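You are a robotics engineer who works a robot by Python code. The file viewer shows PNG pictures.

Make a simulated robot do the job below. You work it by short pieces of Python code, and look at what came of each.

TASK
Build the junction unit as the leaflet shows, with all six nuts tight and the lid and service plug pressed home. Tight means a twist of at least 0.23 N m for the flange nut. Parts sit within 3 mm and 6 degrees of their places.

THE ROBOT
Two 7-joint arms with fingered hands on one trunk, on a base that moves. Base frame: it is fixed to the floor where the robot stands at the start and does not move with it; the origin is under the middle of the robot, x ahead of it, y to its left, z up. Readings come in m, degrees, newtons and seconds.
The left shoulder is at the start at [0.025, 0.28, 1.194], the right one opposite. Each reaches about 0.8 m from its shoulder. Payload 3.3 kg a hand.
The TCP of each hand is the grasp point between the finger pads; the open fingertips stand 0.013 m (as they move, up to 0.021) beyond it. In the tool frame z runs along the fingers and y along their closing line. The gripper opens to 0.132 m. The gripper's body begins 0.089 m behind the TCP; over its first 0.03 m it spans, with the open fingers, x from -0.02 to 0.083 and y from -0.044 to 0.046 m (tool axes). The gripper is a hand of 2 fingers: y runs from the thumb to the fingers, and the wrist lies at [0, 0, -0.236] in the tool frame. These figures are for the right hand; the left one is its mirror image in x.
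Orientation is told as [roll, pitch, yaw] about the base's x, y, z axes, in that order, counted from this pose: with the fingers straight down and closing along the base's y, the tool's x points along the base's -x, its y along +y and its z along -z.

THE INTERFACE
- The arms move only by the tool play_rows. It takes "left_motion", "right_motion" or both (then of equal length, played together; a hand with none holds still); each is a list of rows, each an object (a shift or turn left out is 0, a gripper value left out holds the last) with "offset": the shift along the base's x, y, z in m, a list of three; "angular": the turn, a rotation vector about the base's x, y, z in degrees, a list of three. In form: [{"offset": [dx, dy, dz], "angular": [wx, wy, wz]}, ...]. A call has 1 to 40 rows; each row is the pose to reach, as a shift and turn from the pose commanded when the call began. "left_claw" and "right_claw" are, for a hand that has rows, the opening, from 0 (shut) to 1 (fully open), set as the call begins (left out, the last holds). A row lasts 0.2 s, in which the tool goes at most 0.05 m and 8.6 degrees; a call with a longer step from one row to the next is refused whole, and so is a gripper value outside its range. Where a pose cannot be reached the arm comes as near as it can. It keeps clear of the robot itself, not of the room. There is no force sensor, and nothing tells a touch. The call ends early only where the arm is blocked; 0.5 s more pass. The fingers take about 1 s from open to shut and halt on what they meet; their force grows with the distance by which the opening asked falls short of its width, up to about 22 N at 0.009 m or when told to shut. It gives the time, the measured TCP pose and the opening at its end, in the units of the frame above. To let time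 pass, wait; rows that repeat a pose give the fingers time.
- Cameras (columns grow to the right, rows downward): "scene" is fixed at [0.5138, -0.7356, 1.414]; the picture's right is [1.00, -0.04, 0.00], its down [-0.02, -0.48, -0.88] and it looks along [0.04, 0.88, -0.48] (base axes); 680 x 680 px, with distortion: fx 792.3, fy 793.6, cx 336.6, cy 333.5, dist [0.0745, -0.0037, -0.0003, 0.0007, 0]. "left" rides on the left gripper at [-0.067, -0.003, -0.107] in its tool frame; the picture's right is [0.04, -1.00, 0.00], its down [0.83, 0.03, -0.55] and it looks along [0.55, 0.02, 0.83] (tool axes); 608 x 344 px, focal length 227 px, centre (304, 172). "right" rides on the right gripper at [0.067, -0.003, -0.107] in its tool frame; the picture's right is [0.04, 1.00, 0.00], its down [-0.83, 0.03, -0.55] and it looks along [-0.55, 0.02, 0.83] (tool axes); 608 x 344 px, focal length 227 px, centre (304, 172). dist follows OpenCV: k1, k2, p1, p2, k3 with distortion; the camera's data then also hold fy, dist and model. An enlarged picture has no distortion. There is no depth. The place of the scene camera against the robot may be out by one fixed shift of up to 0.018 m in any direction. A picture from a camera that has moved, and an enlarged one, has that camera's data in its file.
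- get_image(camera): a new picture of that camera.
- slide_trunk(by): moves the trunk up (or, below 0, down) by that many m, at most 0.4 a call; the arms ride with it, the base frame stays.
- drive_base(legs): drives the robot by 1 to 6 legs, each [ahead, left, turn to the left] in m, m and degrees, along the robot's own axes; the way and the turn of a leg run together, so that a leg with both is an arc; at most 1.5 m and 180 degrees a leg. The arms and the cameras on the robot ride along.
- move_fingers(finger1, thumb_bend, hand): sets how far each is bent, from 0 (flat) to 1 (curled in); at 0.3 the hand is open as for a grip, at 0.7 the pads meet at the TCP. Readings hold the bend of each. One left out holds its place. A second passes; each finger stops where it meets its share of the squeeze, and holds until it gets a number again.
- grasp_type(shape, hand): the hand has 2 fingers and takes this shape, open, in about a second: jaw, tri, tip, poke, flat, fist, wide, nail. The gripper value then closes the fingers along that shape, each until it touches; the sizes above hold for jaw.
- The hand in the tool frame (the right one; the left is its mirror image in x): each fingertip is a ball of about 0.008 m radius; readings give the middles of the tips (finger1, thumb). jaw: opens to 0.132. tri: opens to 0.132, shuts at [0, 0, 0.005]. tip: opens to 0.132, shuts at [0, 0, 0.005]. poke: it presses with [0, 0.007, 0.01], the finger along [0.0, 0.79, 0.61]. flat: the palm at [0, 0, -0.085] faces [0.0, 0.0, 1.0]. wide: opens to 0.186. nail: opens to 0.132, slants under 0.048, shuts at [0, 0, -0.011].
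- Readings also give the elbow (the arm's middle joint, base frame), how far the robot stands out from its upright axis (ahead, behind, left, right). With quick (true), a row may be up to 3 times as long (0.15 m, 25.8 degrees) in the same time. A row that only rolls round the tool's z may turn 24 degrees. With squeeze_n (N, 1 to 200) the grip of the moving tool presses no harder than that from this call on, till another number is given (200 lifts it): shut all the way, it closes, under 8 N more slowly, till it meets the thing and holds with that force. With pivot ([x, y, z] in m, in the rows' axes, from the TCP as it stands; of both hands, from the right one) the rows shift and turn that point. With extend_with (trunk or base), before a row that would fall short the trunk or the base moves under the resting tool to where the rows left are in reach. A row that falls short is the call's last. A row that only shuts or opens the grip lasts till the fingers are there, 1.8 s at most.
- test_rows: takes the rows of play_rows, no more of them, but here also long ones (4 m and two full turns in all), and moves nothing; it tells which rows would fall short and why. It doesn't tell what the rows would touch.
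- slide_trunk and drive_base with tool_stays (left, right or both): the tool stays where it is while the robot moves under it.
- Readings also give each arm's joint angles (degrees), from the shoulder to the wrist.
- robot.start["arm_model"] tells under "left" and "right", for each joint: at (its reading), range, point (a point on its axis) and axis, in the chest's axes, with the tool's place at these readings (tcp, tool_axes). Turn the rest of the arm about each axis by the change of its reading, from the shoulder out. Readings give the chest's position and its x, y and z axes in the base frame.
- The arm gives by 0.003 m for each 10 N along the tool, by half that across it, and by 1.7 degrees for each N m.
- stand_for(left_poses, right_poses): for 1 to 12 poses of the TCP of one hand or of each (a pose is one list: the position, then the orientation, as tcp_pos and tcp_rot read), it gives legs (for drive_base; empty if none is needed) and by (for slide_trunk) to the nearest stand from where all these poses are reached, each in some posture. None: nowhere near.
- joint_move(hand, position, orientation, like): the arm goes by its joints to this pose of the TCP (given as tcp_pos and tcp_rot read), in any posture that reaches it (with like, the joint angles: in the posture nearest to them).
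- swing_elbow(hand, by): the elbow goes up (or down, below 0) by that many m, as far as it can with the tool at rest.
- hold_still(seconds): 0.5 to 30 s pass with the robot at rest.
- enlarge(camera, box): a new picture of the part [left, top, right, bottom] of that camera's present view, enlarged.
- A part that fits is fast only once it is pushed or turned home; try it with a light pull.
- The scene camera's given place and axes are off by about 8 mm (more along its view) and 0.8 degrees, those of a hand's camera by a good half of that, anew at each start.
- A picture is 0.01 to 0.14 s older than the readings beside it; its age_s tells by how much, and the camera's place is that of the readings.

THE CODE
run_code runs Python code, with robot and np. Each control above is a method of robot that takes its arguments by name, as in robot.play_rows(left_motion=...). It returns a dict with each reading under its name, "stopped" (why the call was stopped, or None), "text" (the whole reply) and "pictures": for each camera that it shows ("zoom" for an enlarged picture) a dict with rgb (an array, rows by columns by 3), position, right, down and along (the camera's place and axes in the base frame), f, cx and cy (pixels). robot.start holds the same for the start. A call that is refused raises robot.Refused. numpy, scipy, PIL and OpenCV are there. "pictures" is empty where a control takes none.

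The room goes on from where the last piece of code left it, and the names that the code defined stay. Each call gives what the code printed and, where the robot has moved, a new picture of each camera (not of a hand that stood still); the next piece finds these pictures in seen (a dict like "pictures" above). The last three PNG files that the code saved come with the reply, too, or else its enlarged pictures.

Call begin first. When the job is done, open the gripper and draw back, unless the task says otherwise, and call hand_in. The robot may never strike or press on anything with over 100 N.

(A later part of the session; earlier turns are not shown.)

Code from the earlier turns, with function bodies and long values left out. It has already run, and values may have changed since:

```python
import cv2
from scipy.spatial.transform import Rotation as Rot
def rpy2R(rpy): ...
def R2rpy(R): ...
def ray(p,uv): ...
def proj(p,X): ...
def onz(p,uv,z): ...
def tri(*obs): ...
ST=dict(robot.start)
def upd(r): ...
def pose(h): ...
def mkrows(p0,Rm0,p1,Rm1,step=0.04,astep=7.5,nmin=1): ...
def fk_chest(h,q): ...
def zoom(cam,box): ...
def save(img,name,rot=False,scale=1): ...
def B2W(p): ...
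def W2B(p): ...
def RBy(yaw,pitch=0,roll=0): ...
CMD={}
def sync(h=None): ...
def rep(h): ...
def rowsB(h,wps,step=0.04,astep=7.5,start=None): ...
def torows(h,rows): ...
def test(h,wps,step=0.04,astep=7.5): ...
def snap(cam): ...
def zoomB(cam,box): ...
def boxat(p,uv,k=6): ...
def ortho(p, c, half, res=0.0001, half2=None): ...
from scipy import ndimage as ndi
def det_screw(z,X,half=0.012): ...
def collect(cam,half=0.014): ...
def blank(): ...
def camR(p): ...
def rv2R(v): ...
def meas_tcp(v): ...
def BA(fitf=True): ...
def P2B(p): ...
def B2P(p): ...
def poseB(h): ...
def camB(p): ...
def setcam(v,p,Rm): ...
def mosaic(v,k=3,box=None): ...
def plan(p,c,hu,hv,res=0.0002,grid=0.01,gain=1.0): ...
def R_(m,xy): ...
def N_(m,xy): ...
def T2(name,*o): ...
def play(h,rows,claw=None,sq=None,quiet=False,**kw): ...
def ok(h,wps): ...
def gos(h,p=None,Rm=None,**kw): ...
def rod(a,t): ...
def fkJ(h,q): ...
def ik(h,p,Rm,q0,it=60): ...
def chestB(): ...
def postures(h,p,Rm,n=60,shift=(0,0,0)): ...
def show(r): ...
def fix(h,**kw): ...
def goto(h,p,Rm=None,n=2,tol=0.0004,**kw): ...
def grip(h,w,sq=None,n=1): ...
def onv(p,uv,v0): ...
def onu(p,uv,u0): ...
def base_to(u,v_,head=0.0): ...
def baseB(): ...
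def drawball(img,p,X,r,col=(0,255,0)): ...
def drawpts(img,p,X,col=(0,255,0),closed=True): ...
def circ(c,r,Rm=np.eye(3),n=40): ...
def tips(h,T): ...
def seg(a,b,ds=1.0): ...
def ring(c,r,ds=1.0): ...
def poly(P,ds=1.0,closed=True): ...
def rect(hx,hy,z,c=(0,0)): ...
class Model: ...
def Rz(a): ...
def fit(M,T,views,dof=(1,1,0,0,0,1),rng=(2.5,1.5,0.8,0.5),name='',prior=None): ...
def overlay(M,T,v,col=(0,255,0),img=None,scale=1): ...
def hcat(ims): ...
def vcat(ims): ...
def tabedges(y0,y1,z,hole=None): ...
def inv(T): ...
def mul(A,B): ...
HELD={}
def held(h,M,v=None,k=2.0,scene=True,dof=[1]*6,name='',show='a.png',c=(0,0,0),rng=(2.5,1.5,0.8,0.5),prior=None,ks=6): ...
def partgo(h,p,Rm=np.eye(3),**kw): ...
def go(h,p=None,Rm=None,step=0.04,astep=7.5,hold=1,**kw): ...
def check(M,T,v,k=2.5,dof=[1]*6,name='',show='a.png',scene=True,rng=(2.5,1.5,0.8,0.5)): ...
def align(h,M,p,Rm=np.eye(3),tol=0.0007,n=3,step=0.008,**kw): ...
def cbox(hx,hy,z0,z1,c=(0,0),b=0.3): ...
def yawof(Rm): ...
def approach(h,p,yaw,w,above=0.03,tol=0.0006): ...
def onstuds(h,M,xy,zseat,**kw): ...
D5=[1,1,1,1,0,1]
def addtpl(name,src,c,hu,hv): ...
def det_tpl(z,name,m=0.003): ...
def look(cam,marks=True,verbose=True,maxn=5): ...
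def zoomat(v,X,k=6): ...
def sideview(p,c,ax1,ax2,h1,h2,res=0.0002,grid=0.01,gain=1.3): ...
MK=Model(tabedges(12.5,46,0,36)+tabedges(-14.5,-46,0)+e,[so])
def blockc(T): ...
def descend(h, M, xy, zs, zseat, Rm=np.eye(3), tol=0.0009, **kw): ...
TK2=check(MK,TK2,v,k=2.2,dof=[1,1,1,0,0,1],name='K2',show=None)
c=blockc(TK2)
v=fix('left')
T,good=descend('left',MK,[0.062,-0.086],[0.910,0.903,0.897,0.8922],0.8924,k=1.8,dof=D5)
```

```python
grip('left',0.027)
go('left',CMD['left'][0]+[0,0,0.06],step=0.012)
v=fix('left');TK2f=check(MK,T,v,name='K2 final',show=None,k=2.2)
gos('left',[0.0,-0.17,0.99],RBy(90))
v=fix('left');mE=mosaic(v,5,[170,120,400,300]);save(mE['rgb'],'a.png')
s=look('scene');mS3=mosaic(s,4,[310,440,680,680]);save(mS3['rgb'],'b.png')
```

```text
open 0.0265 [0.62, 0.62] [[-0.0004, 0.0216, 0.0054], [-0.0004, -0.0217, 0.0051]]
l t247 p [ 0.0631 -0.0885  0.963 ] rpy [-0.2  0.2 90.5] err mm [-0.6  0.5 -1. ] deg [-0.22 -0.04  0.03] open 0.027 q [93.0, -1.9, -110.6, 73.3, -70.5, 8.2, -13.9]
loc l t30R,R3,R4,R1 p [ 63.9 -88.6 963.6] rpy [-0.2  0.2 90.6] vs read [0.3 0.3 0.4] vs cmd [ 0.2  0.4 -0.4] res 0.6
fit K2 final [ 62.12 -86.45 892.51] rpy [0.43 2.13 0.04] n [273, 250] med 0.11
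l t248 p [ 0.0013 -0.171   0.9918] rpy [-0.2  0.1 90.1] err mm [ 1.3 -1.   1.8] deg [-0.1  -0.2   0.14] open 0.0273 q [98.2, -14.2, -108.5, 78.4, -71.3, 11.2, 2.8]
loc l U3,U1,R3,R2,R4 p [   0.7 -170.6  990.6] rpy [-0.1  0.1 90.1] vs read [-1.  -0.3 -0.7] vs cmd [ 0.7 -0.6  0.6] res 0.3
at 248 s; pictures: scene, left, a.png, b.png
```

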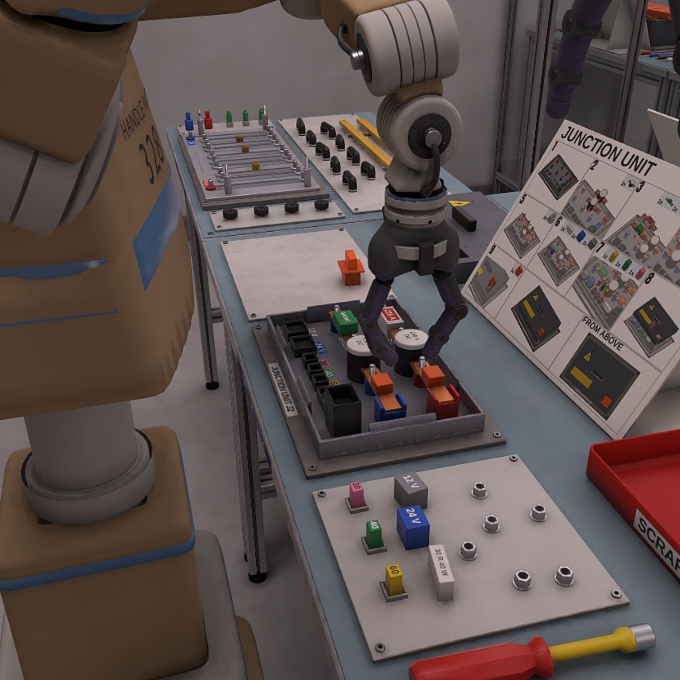

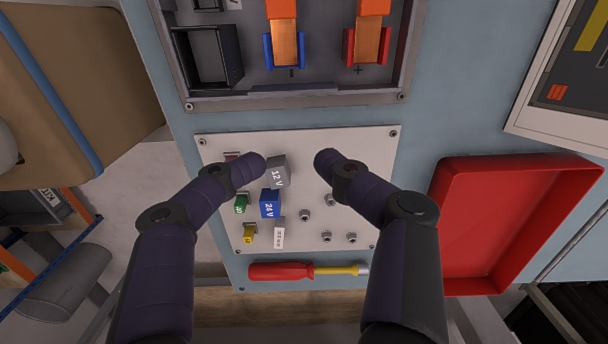

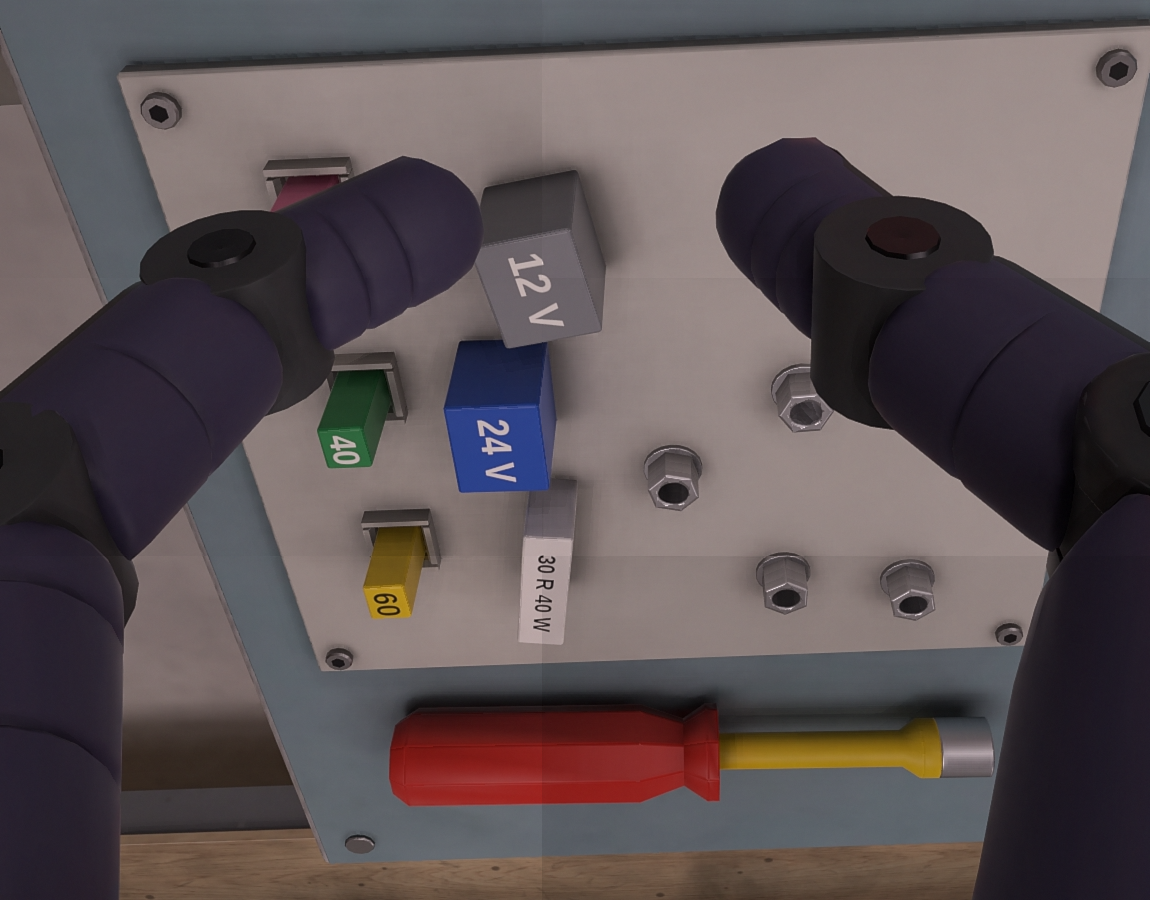

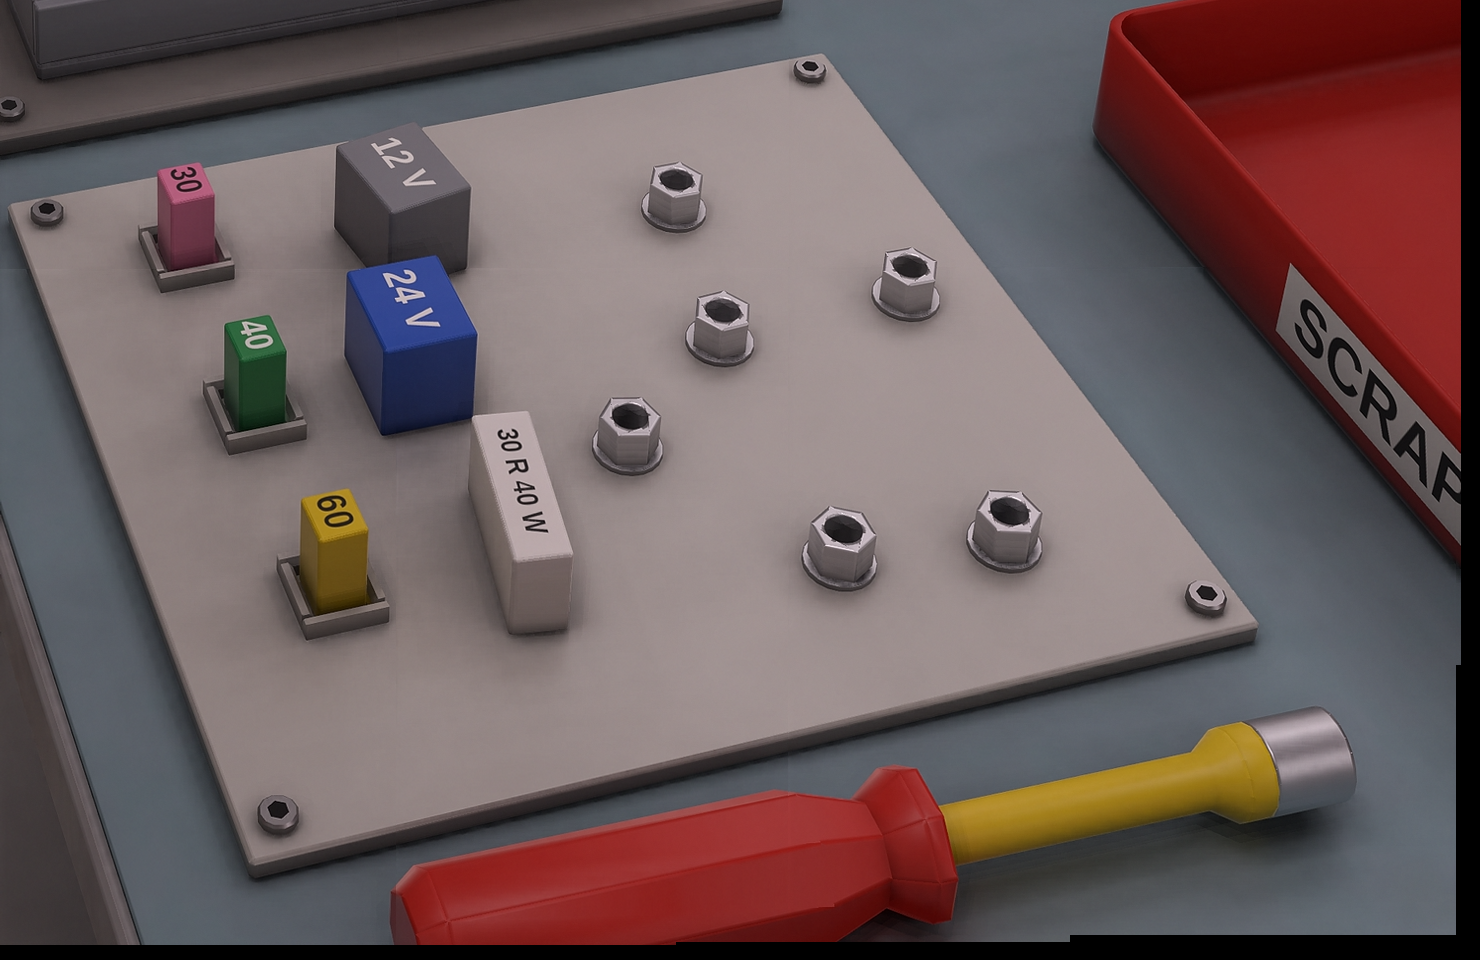

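```python
for n,a,b in [('n4',(629,416),(674,492)),('n5',(842,530),(786,597)),('n6',(1009,511),(913,604)),('drv sock',(1322,708),(992,720)),('r24',(384,352),(459,491)),('r12',(470,186),(600,330)),('res',(572,553),(563,644)),('f60',(368,531),(411,617)),('f40',(286,351),(371,466))]:
    T2(n,N_(mS3,a),N_(mE,b))
gos('left',[-0.05,0.1,1.1],RBy(90));gos('left',[-0.07,0.17,1.15],RBy(120))
base_to(-0.345,0.12);rep('left');rep('right')
```

```text
n4 [   3.6 -335.5  867.4] [0.19 0.19]
n5 [  36.2 -382.7  867.1] [0.15 0.15]
n6 [  75.8 -388.1  867.3] [0.01 0.01]
drv sock [ 111.1 -456.3  864.2] [2.45 2.45]
r24 [ -52.3 -315.4  883.9] [0.02 0.02]
r12 [ -11.  -264.   884.2] [0.07 0.07]
res [ -31.8 -384.1  880.4] [0.18 0.18]
f60 [ -74.3 -367.1  882.2] [0.06 0.06]
f40 [ -74.3 -306.8  882.2] [0.06 0.06]
l t251 p [-0.0557  0.1008  1.0999] rpy [ 0.  -0.1 89.5] err mm [-5.7  0.8 -0.1] deg [ 0.1  -0.   -0.46] open 0.0273 q [125.4, 40.6, -114.2, 134.4, -71.6, 18.1, 0.1]
l t253 p [-0.0731  0.1701  1.1509] rpy [  0.   -0.4 120. ] err mm [-3.1  0.1  0.9] deg [0.35 0.2  0.04] open 0.0273 q [144.1, 52.8, -123.8, 135.8, -76.8, 29.2, 16.2]
base [-0.3385  0.1204 -0.16  ] None
l t255 p [-0.0681  0.4531  1.149 ] rpy [  0.   -0.3 119.2] err mm [0. 0. 0.] deg [0. 0. 0.] open 0.0273 q [144.2, 52.9, -123.7, 135.7, -76.9, 29.3, 16.0]
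r t255 p [ 0.0214 -0.1564  1.2909] rpy [-0.2  0.1 -1.4] err mm [0. 0. 0.] deg [0. 0. 0.] open 0.1318 q [152.1, 23.3, -129.9, 93.1, -82.5, 53.7, 54.0]
at 255 s; pictures: scene, right, left
```

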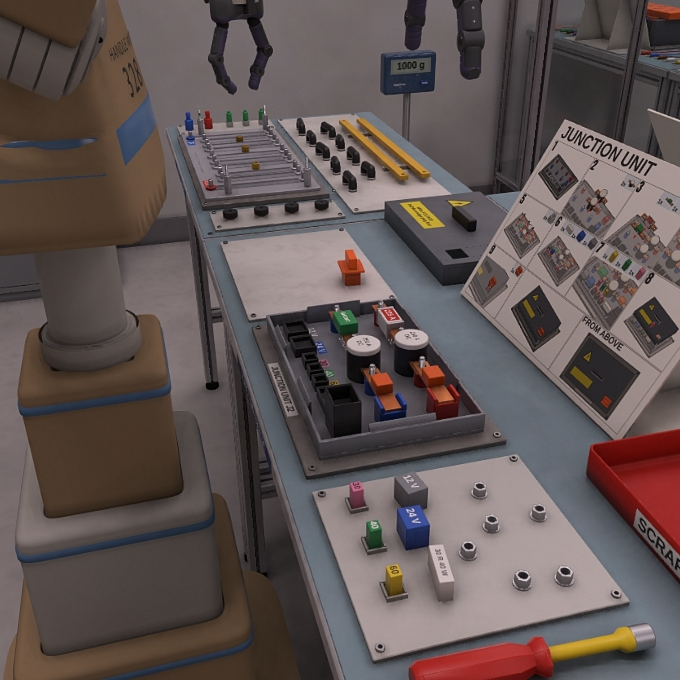

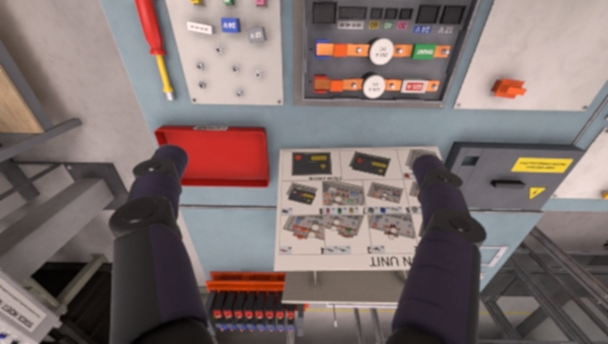

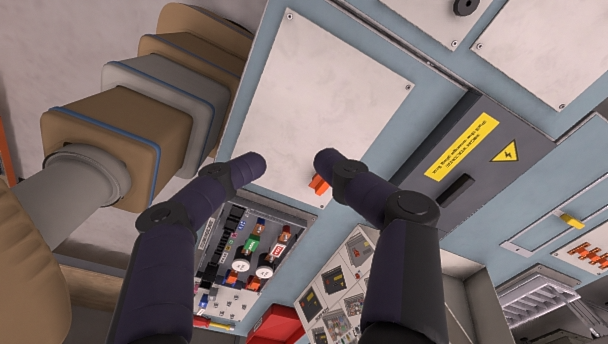

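```python
gos('right',[0.0,-0.27,1.1],RBy(0));gos('right',[0.03,-0.31,0.98],RBy(-90))
v=fix('right');mF=mosaic(v,5,[200,30,420,220]);save(mF['rgb'],'a.png')
gos('right',[0.03,-0.31,0.94],RBy(-90))
r=upd(robot.grasp_type(shape='nail',hand='right'));print(r['right_opening'],r['right_fingertips'])
grip('right',0.022)
v=fix('right');s=look('scene');z=zoomat(s,v['T'][0]+[0,0,0.02],3.5)
save(sideview(z,v['T'][0],v['T'][1][:,1],-v['T'][1][:,2],0.07,0.06,0.000125,gain=1.6),'b.png')
```

```text
r t257 p [ 0.0001 -0.2704  1.0973] rpy [ 0.3 -0.2 -0.3] err mm [ 0.1 -0.4 -2.7] deg [ 0.3  -0.2  -0.26] open 0.1318 q [135.5, 52.9, -136.9, 114.4, -71.5, 19.5, 54.1]
r t260 p [ 0.0301 -0.312   0.9788] rpy [  0.   -0.2 -90.2] err mm [ 0.1 -2.  -1.2] deg [-0.2   0.   -0.16] open 0.1318 q [105.4, 56.3, -125.0, 95.7, -67.0, 6.0, 128.2]
loc r R4,R1 p [  30.6 -312.4  978.3] rpy [ -0.   -0.2 -90.1] vs read [ 0.4  0.1 -0.3] vs cmd [ 0.6 -2.4 -1.7] res 0.4
r t261 p [ 0.0322 -0.3128  0.9402] rpy [  0.1  -0.2 -90.1] err mm [ 2.2 -2.8  0.2] deg [-0.2  -0.1  -0.06] open 0.1318 q [97.4, 55.1, -122.6, 92.0, -63.1, 3.0, 126.4]
0.1318 [[-0.0002, 0.074, 0.0052], [0.0005, -0.0738, 0.0052]]
open 0.0207 [0.72, 0.53] [[0.0002, 0.0151, -0.0124], [-0.0002, -0.0184, -0.0121]]
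loc r  p [  32.2 -312.1  940.3] rpy [  0.1  -0.1 -90. ] vs read [0. 0. 0.] vs cmd [ 2.2 -2.1  0.3] res 0.0
at 264 s; pictures: scene, right, a.png, b.png
```

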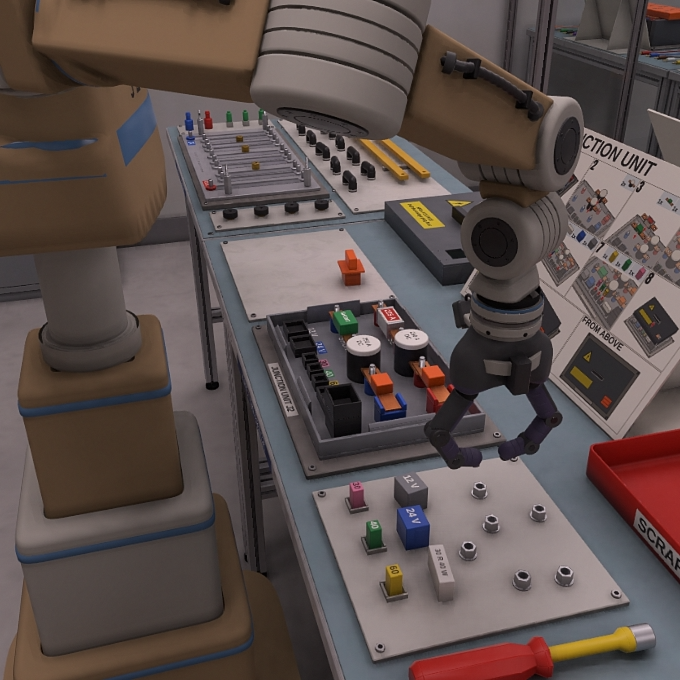

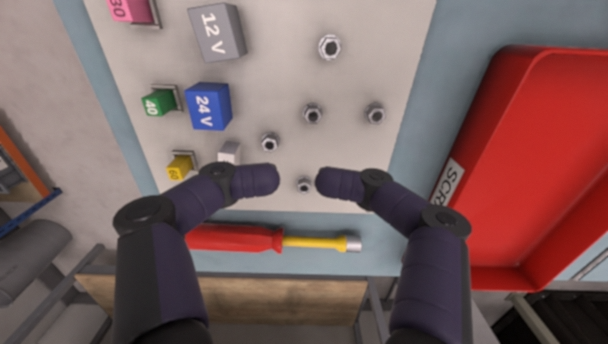

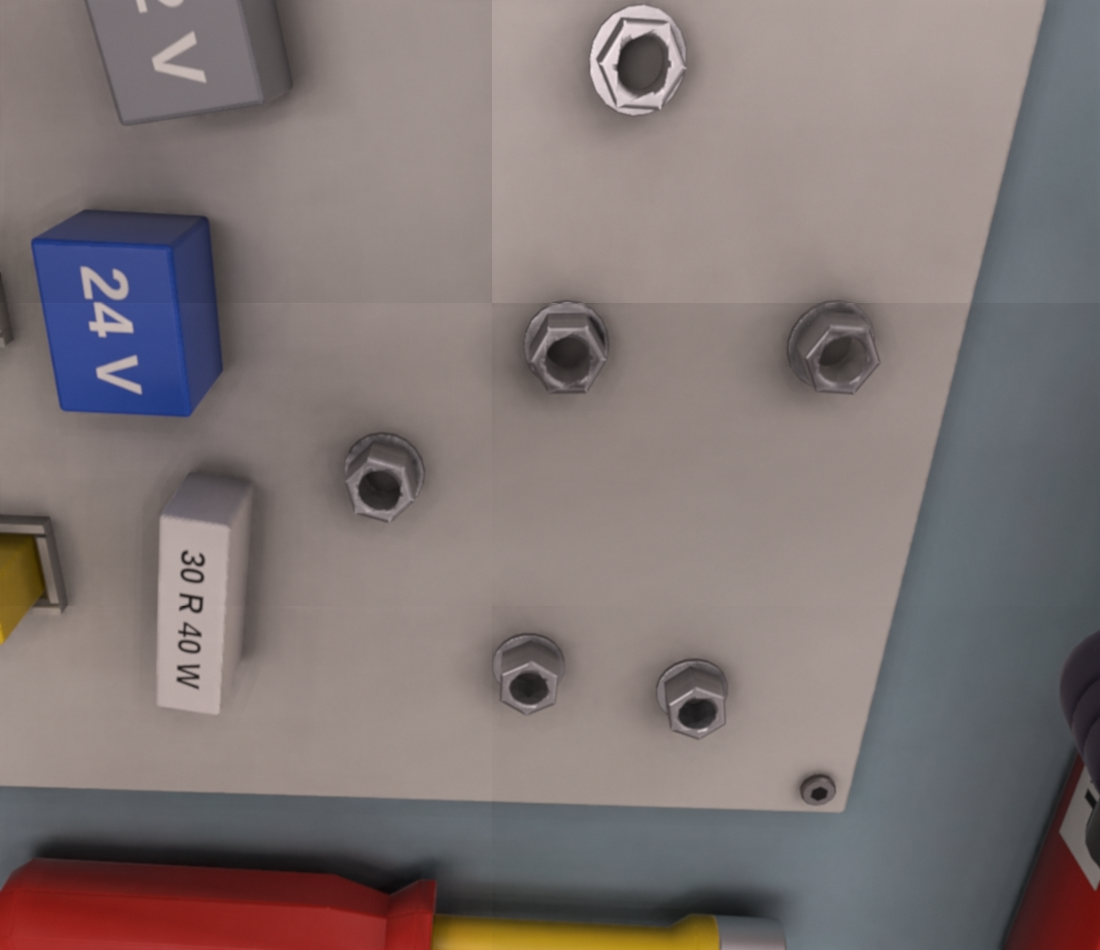

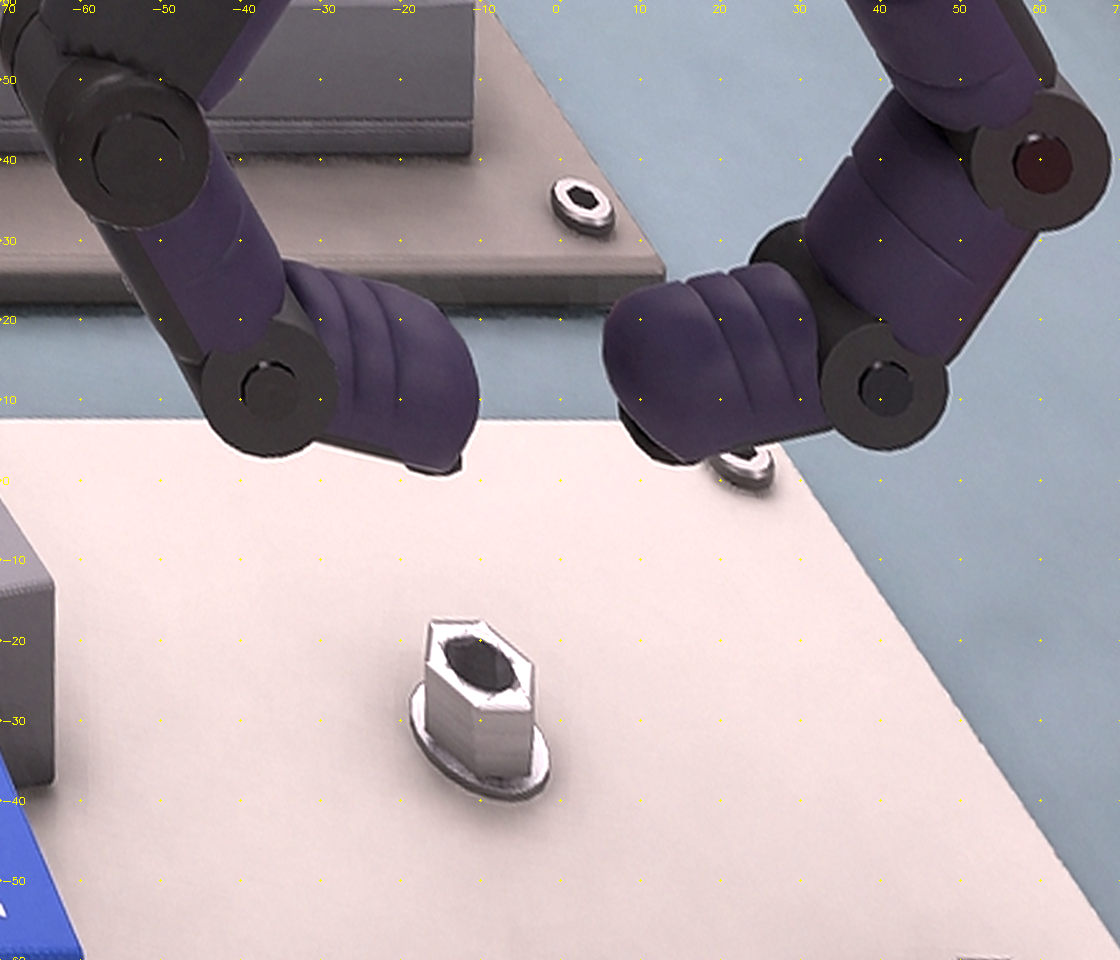

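```python
r=upd(robot.grasp_type(shape='jaw',hand='right'));grip('right',0.024)
NP=[onz(mS3,(x+.5,y+.5),0.8673) for x,y in [(677,179),(909,266),(723,310),(629,416),(842,530),(1009,511)]]
def hexv(af,z): return [(af/np.sqrt(3)*np.cos(a),af/np.sqrt(3)*np.sin(a),z) for a in np.radians(30+60*np.arange(6))]  # flats face +-x
MN=Model(poly(hexv(12.8,0),0.5)+[ring((0,0,0),4.3,0.5),ring((0,0,-9.6),8.7,0.7)],[('cyl',(0,0),6.6,-11,0)])
TN=[];ims=[]
for i,X in enumerate(NP):
    best=None
    # coarse angle from the plan view
    g=cv2.GaussianBlur(ortho(mS3,X,0.012)[0].astype(np.float32).mean(2),(0,0),1.5);gm=np.hypot(*np.gradient(g));sc=[]
    for a in range(0,60,2):
        P=np.vstack([e[0] for e in poly(hexv(12.8,0),0.5)])@Rz(a).T
        sc.append(ndi.map_coordinates(gm,[120-P[:,0]*10,120-P[:,1]*10],order=1).mean())
    a=2*int(np.argmax(sc))
    T=fit(MN,(X,Rz(a)),[mF,mS3],dof=[1,1,1,0,0,1],rng=(1,.7,.4),name='nut%d'%i);TN.append(T)
    for m in(mF,mS3):
        im=overlay(MN,T,m,scale=2);u_,v_=(proj(m,X)*2).astype(int);im=np.pad(im,((150,150),(150,150),(0,0)));ims.append(im[v_+20:v_+300,u_+10:u_+290])
save(vcat([hcat(ims[0::2]),hcat(ims[1::2])]),'a.png')
```

```text
open 0.0227 [0.63, 0.63] [[0.0002, 0.0192, 0.005], [-0.0006, -0.0207, 0.0053]]
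fit nut0 [  50.3  -257.48  867.16] rpy [ 0.    0.   31.99] n [185, 190] med 0.14
fit nut1 [  93.54 -305.64  867.36] rpy [ 0.    0.   29.17] n [193, 186] med 0.11
fit nut2 [  40.67 -307.8   867.47] rpy [ 0.    0.   33.09] n [201, 190] med 0.11
fit nut3 [   3.55 -335.58  867.41] rpy [ 0.    0.   15.07] n [196, 185] med 0.11
fit nut4 [  36.34 -382.88  867.57] rpy [ 0.   0.  -0.4] n [195, 192] med 0.10
fit nut5 [  75.85 -388.17  867.51] rpy [ 0.    0.   10.51] n [194, 187] med 0.09
at 268 s; pictures: scene, a.png
```

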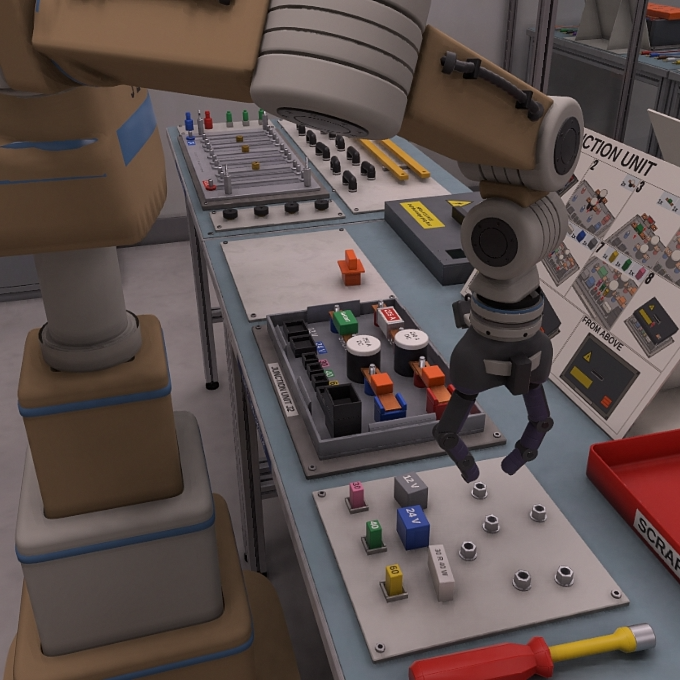

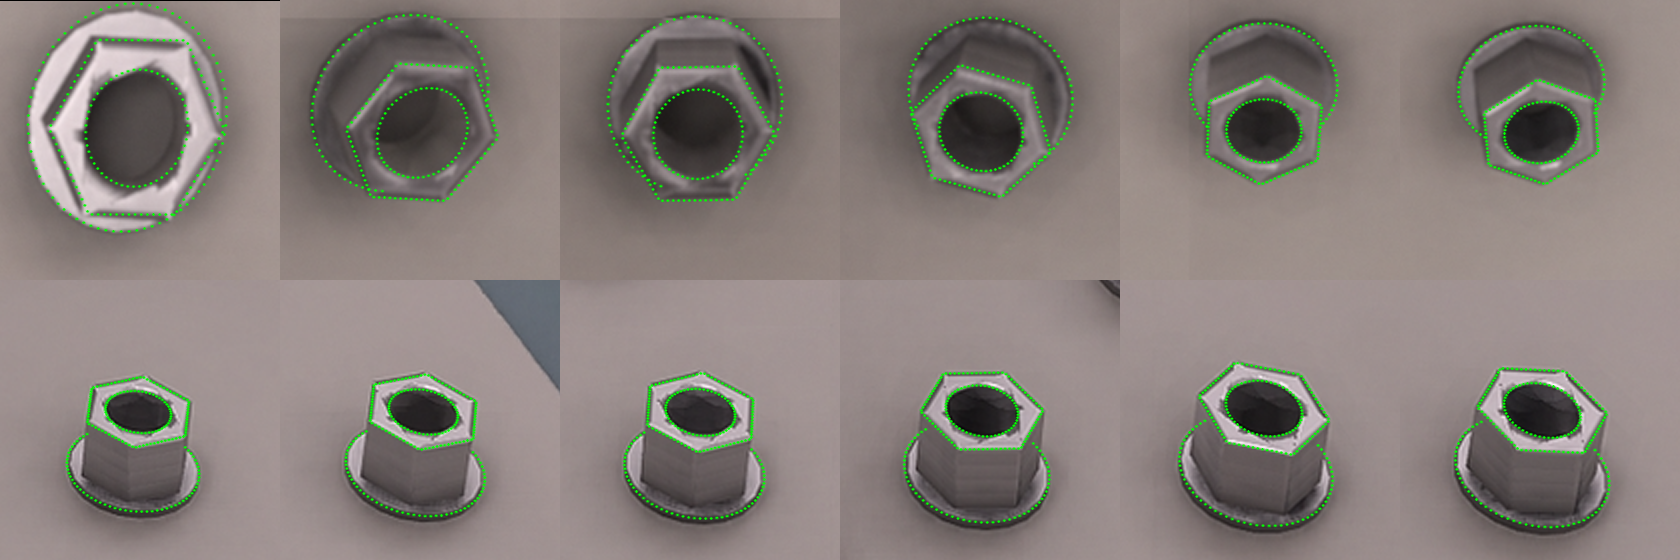

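```python
def approach(h,p,yaw,w,above=0.03,tol=0.0007,sq=None):
    p=np.array(p,float)
    if abs(ST[h+'_opening']-w)>0.002: grip(h,w,sq=sq)
    gos(h,p+[0,0,above+0.02],RBy(yaw),quiet=True);fix(h,verbose=False)
    go(h,p+[0,0,0.014],RBy(yaw),step=0.02,quiet=True);v=fix(h,verbose=False)
    go(h,p+[0,0,0.006],RBy(yaw),step=0.004,quiet=True);v=fix(h)
    v=settle(h,p,RBy(yaw),tol);return v
def settle(h,p,Rm,tol=0.0007,n=4):
    for i in range(n):
        e=p-CMD[h][0];g=1.0 if i==0 else 0.7
        go(h,CMD[h][0]+e*g,Rm if i==0 else CMD[h][1],step=0.004,quiet=True);v=fix(h)
        if np.abs(v['T'][0]-p).max()<tol: break
    return v
gos('right',[0.05,-0.26,0.95],RBy(15))
gos('right',[0.05,-0.257,0.94],RBy(122))
v=approach('right',[*TN[0][0][:2],0.8698],122,0.023,tol=0.0006)
s=look('scene');z=zoomat(s,TN[0][0],6);save(z['rgb'][170:510,100:580],'b.png',scale=2)
grip('right',0.0,sq=8)
v=fix('right');HELD['right']=mul(inv(v['T']),TN[0])
T=held('right',MN,v,name='gripped',k=6,rng=(1.5,1,.7,.4))
```

```text
r t271 p [ 0.0482 -0.2562  0.9515] rpy [-0.1  0.5 14.9] err mm [-1.8  3.8  1.5] deg [-0.23  0.46 -0.06] open 0.0232 q [102.4, 45.6, -127.2, 94.9, -61.3, 6.2, 32.9]
r t275 p [ 0.0461 -0.2532  0.9397] rpy [  0.3   0.1 121.9] err mm [-3.9  3.8 -0.3] deg [-0.24  0.2  -0.06] open 0.0232 q [100.5, 45.3, -126.2, 94.4, -60.9, 4.8, -74.0]
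loc r R3 p [  51.5 -258.5  877.8] rpy [ -0.3  -0.  121.9] vs read [ 0.5 -0.4 -0.2] vs cmd [ 1.2 -1.   2. ] res 0.1
loc r R3 p [  50.3 -257.9  870.7] rpy [ -0.3   0.1 122. ] vs read [ 0.5 -0.4 -0.2] vs cmd [ 0.  -0.5  0.9] res 0.1
loc r R3 p [  50.5 -257.8  870.6] rpy [ -0.2   0.1 122. ] vs read [ 0.5 -0.4 -0.2] vs cmd [ 0.2 -0.2  0.5] res 0.1
loc r R3 p [  50.8 -257.7  870.4] rpy [ -0.3   0.  122. ] vs read [ 0.6 -0.4 -0.2] vs cmd [ 0.5 -0.1  0.4] res 0.1
loc r R3 p [  50.2 -258.   870.3] rpy [ -0.2   0.  122. ] vs read [ 0.6 -0.5 -0.3] vs cmd [-0.3 -0.4  0.3] res 0.1
open 0.0143 [0.66, 0.66] [[0.0003, 0.0156, 0.0051], [0.0, -0.0149, 0.0049]]
loc r R3 p [  51.  -256.2  869.9] rpy [ -0.5   0.1 121.9] vs read [-1.5 -0.3 -0.5] vs cmd [ 0.8  1.8 -0.4] res 0.1
fit gripped [  51.01 -256.99  867.2 ] rpy [ 1.72 -0.7  28.76] n [189, 144] med 0.07
  slip mm [-0.05 -0.86 -0.03] deg [ 0.74 -1.68  3.24] open 0.0143
at 281 s; pictures: scene, right, b.png, a.png
```

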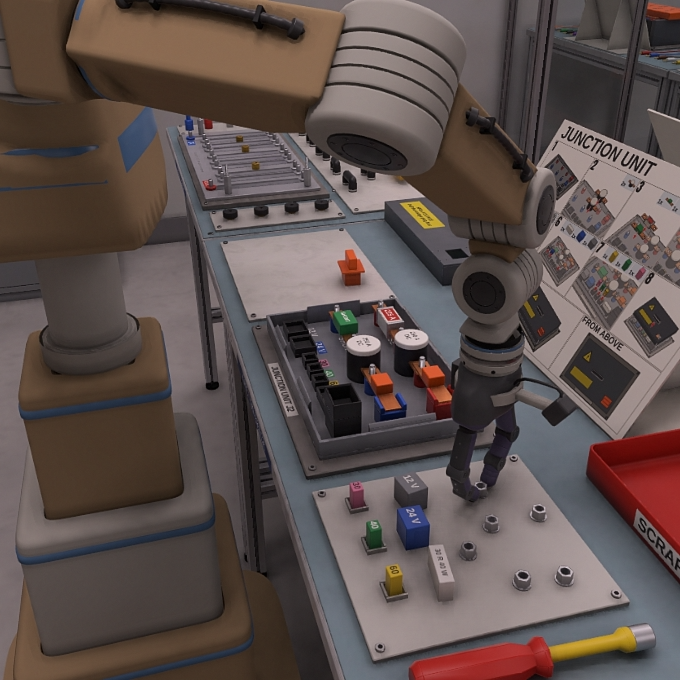

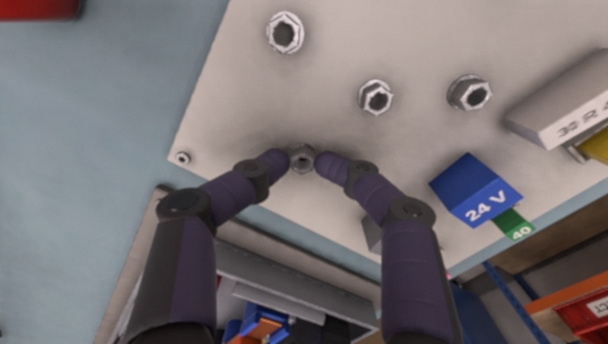

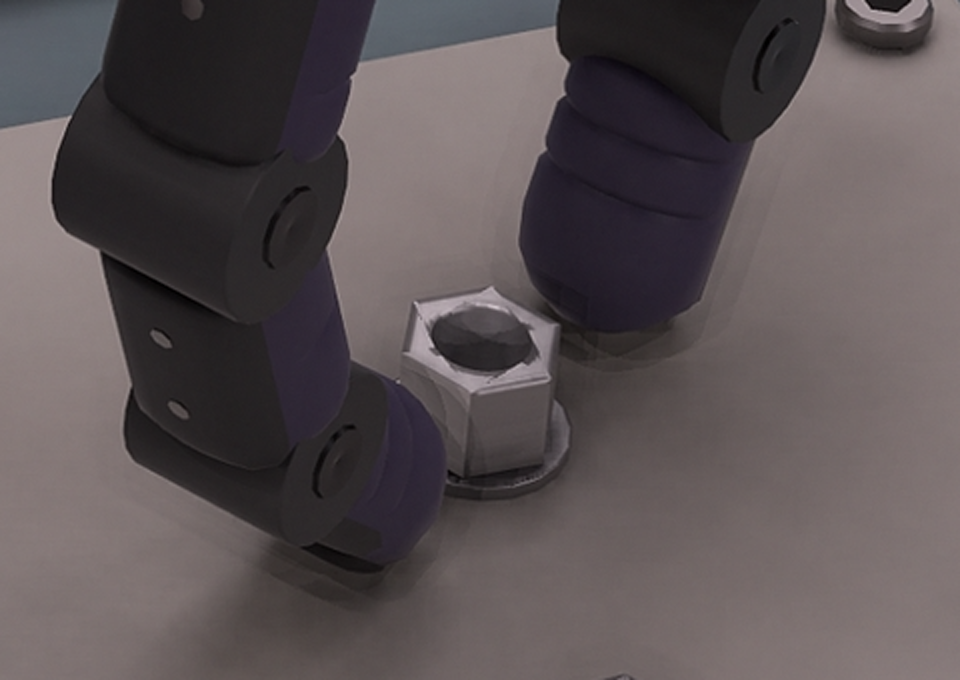

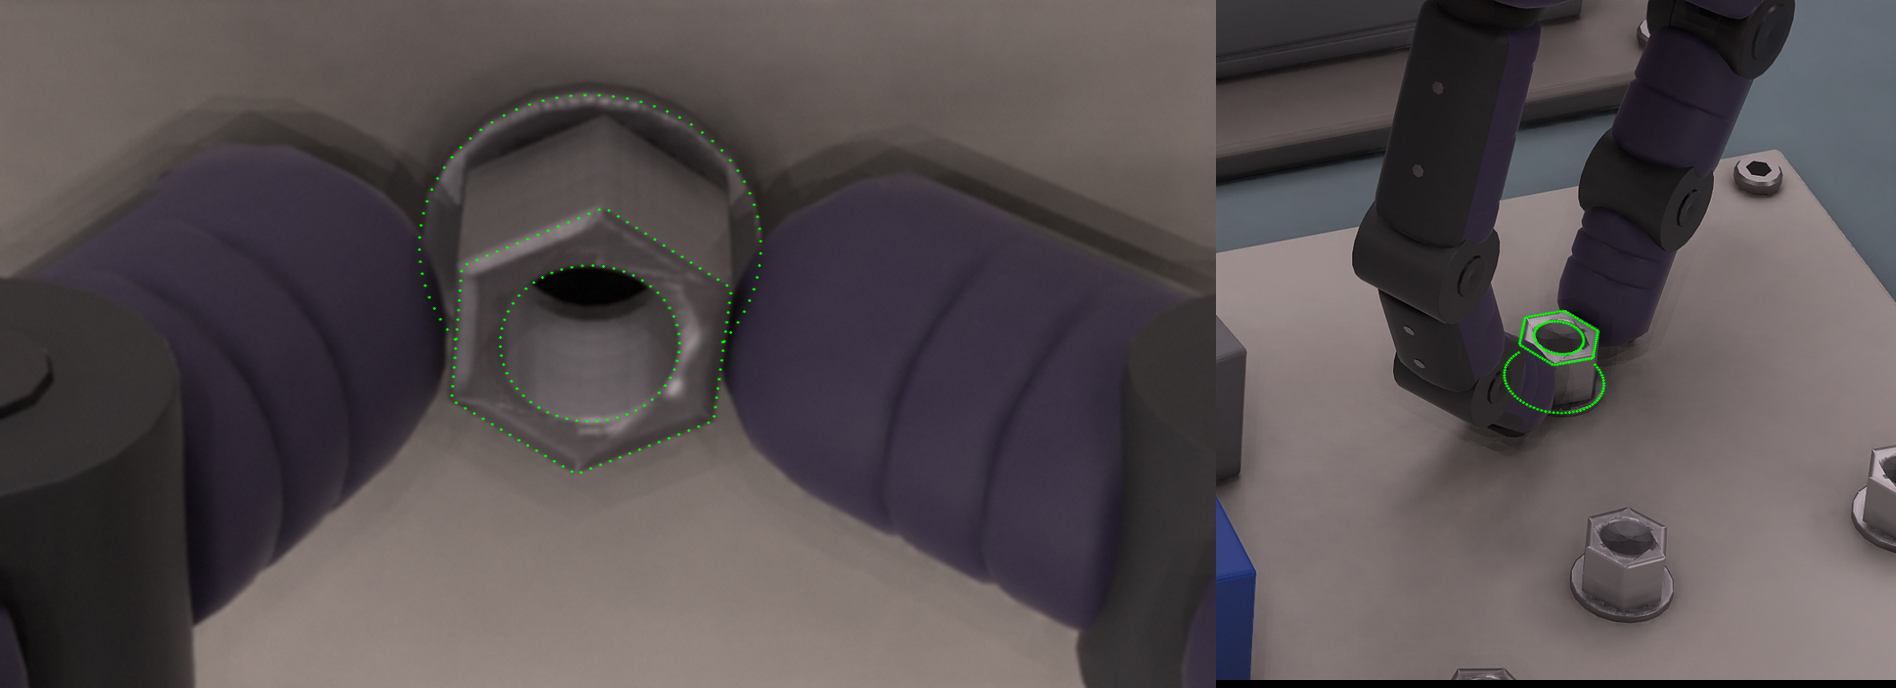

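```python
p0=CMD['right'][0].copy()
go('right',p0+[0,0,0.004],step=0.001,quiet=True)
go('right',p0+[0,0,0.03],step=0.008,quiet=True)
T=held('right',MN,name='lifted',k=6,rng=(2,1.5,1,.7,.4))
print(HELD['right'][0],ST['right_fingertips'])
```

```text
loc r R3,U3,U4 p [  49.7 -257.5  898.6] rpy [  0.2   0.1 122. ] vs read [-0.5  0.2 -0.1] vs cmd [-1.3 -1.3 -1.3] res 0.4
fit lifted [  49.86 -258.14  896.25] rpy [ 1.68 -1.05 29.63] n [129, 113] med 0.07
  slip mm [-0.05 -0.19 -0.39] deg [ 0.97  0.   -0.81] open 0.0111
[0.0006 0.0002 0.0023] [[0.0004, 0.0119, 0.0037], [0.0008, -0.0117, 0.0045]]
at 283 s; pictures: scene, right, a.png
```

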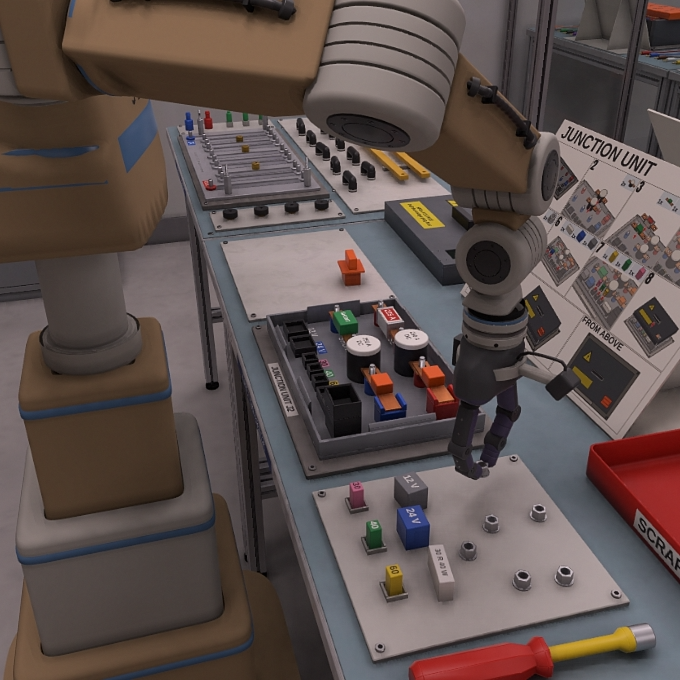

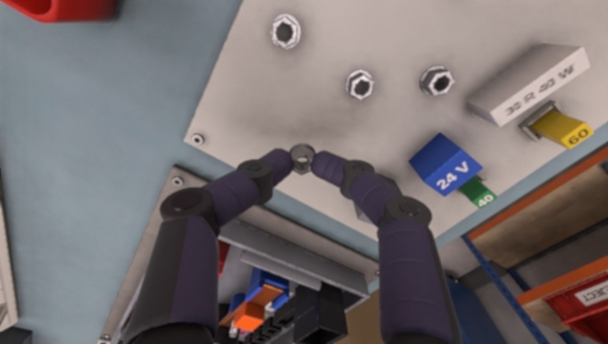

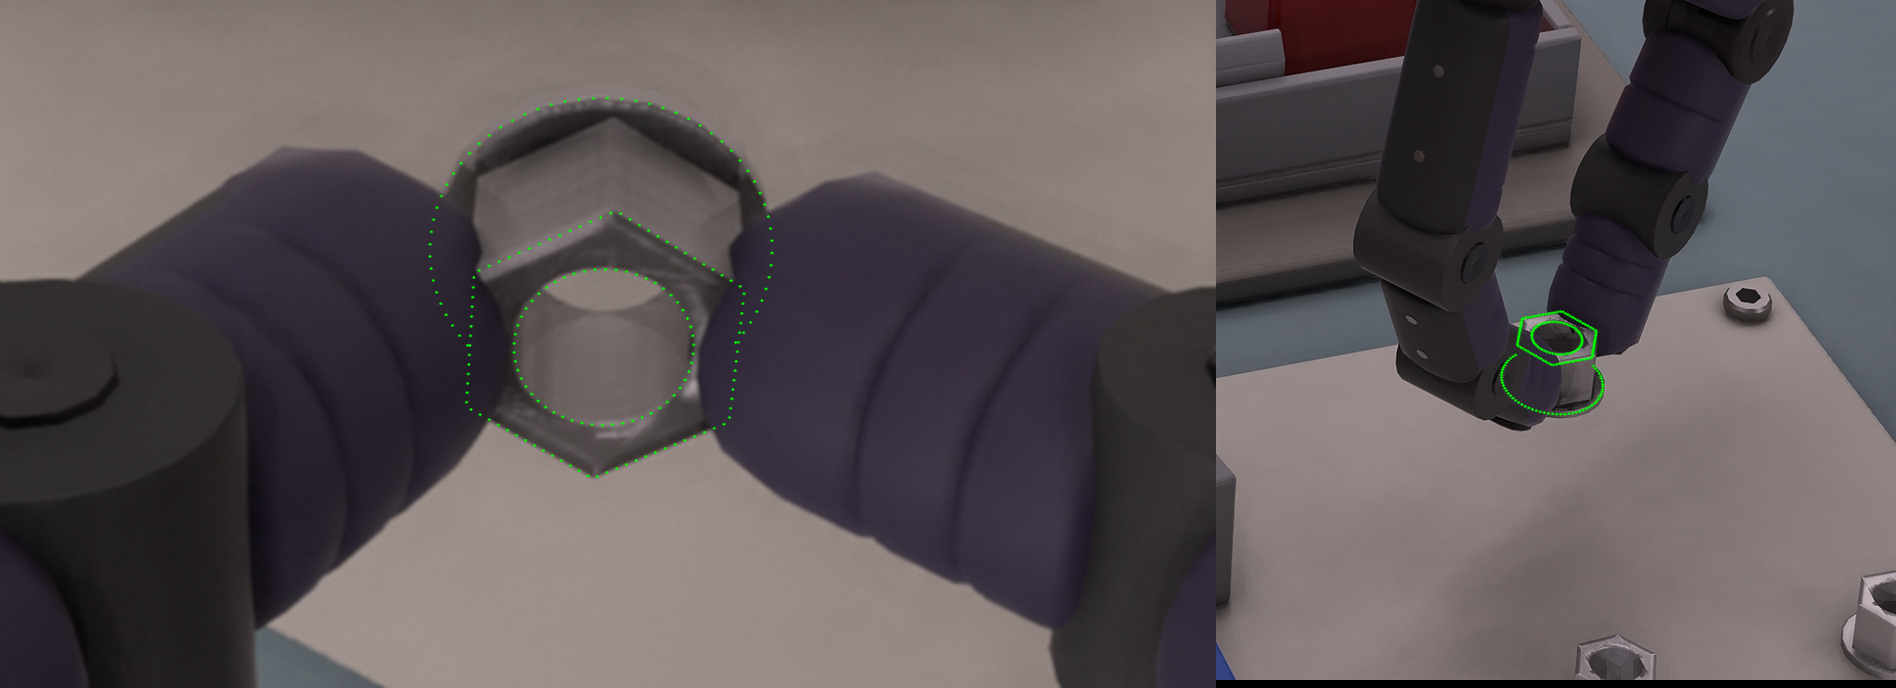

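```python
D4=[1,1,1,0,0,1]
def level(h):
    G=HELD[h];a=np.arctan2(G[1][1,0],G[1][0,0])
    HELD[h]=(G[0],Rot.from_euler('z',a).as_matrix()@np.diag([1,-1,-1.]))
def nutgo(p,psi,h='right',**kw):
    Rm=RBy(psi);return go(h,np.array(p)-Rm@HELD[h][0],Rm,quiet=True,**kw)
def nutsee(name='',h='right',dof=D4,rng=(1.2,.8,.5,.3),**kw): return held(h,MN,name=name,k=6,rng=rng,dof=dof,**kw)
level('right');print(HELD['right'])
go('right',CMD['right'][0]+[0,0,0.06],step=0.02,quiet=True)
print(test('right',[([-0.004,0.12,0.96],RBy(130)),([-0.004,0.12,0.91],RBy(130)),([-0.004,0.12,0.91],RBy(30))]))
print(test('right',[([0.062,0.12,0.96],RBy(130)),([0.062,0.12,0.91],RBy(130)),([0.062,0.12,0.91],RBy(30))]))
nutgo([-0.004,0.12,0.955],130,step=0.03);fix('right')
nutgo([-0.004,0.12,0.928],130,step=0.01);T=nutsee('over')
nutgo([-0.004,0.12,0.918],130,step=0.004);T=nutsee('near')
```

```text
(array([0.0006, 0.0002, 0.0023]), array([[ 0.0411, -0.9992,  0.    ],
       [-0.9992, -0.0411,  0.    ],
       [ 0.    ,  0.    , -1.    ]]))
every row is in reach
right hand would fall short: row 10, 11, 12, 13, 14, 15, 16, 17, 18, 19, 20, 21, 22, 23, 24, 25, 26 (row 10: the arm would meet the robot's body; short by 0.007 m and 0.0 degrees; the last pose is in reach with the trunk moved by -0.1 m; with extend_with the robot looks for a place from which the rows are in reach)
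loc r t24,t30,t12,U4,L3 p [ -4.6 122.8 954.7] rpy [ -0.3  -0.2 129.9] vs read [-0.1  1.   0.3] vs cmd [-0.4  2.2 -2.6] res 0.9
loc r t30,t40,U4,L3,L1 p [ -4.2 117.8 931.4] rpy [  0.2   0.  130.4] vs read [-0.3  1.2 -0.9] vs cmd [ 0.  -2.8  1.1] res 1.0
fit over [ -3.61 117.16 929.17] rpy [-0.03  0.24 40.1 ] n [119, 120] med 0.08
  slip mm [ 0.25 -0.3  -0.09] deg [ 0.    0.01 -2.02] open 0.0111
loc r t30,t40,U4,L3,L1 p [ -5.  120.4 919.9] rpy [ -0.2   0.2 130. ] vs read [-0.4  0.1 -0.1] vs cmd [-0.4 -0.2 -0.4] res 1.9
fit near [ -4.43 119.69 917.77] rpy [-0.16 -0.18 37.52] n [118, 125] med 0.09
  slip mm [ 0.03  0.13 -0.13] deg [-0.01  0.01  2.12] open 0.0111
at 291 s; pictures: scene, right, a.png
```

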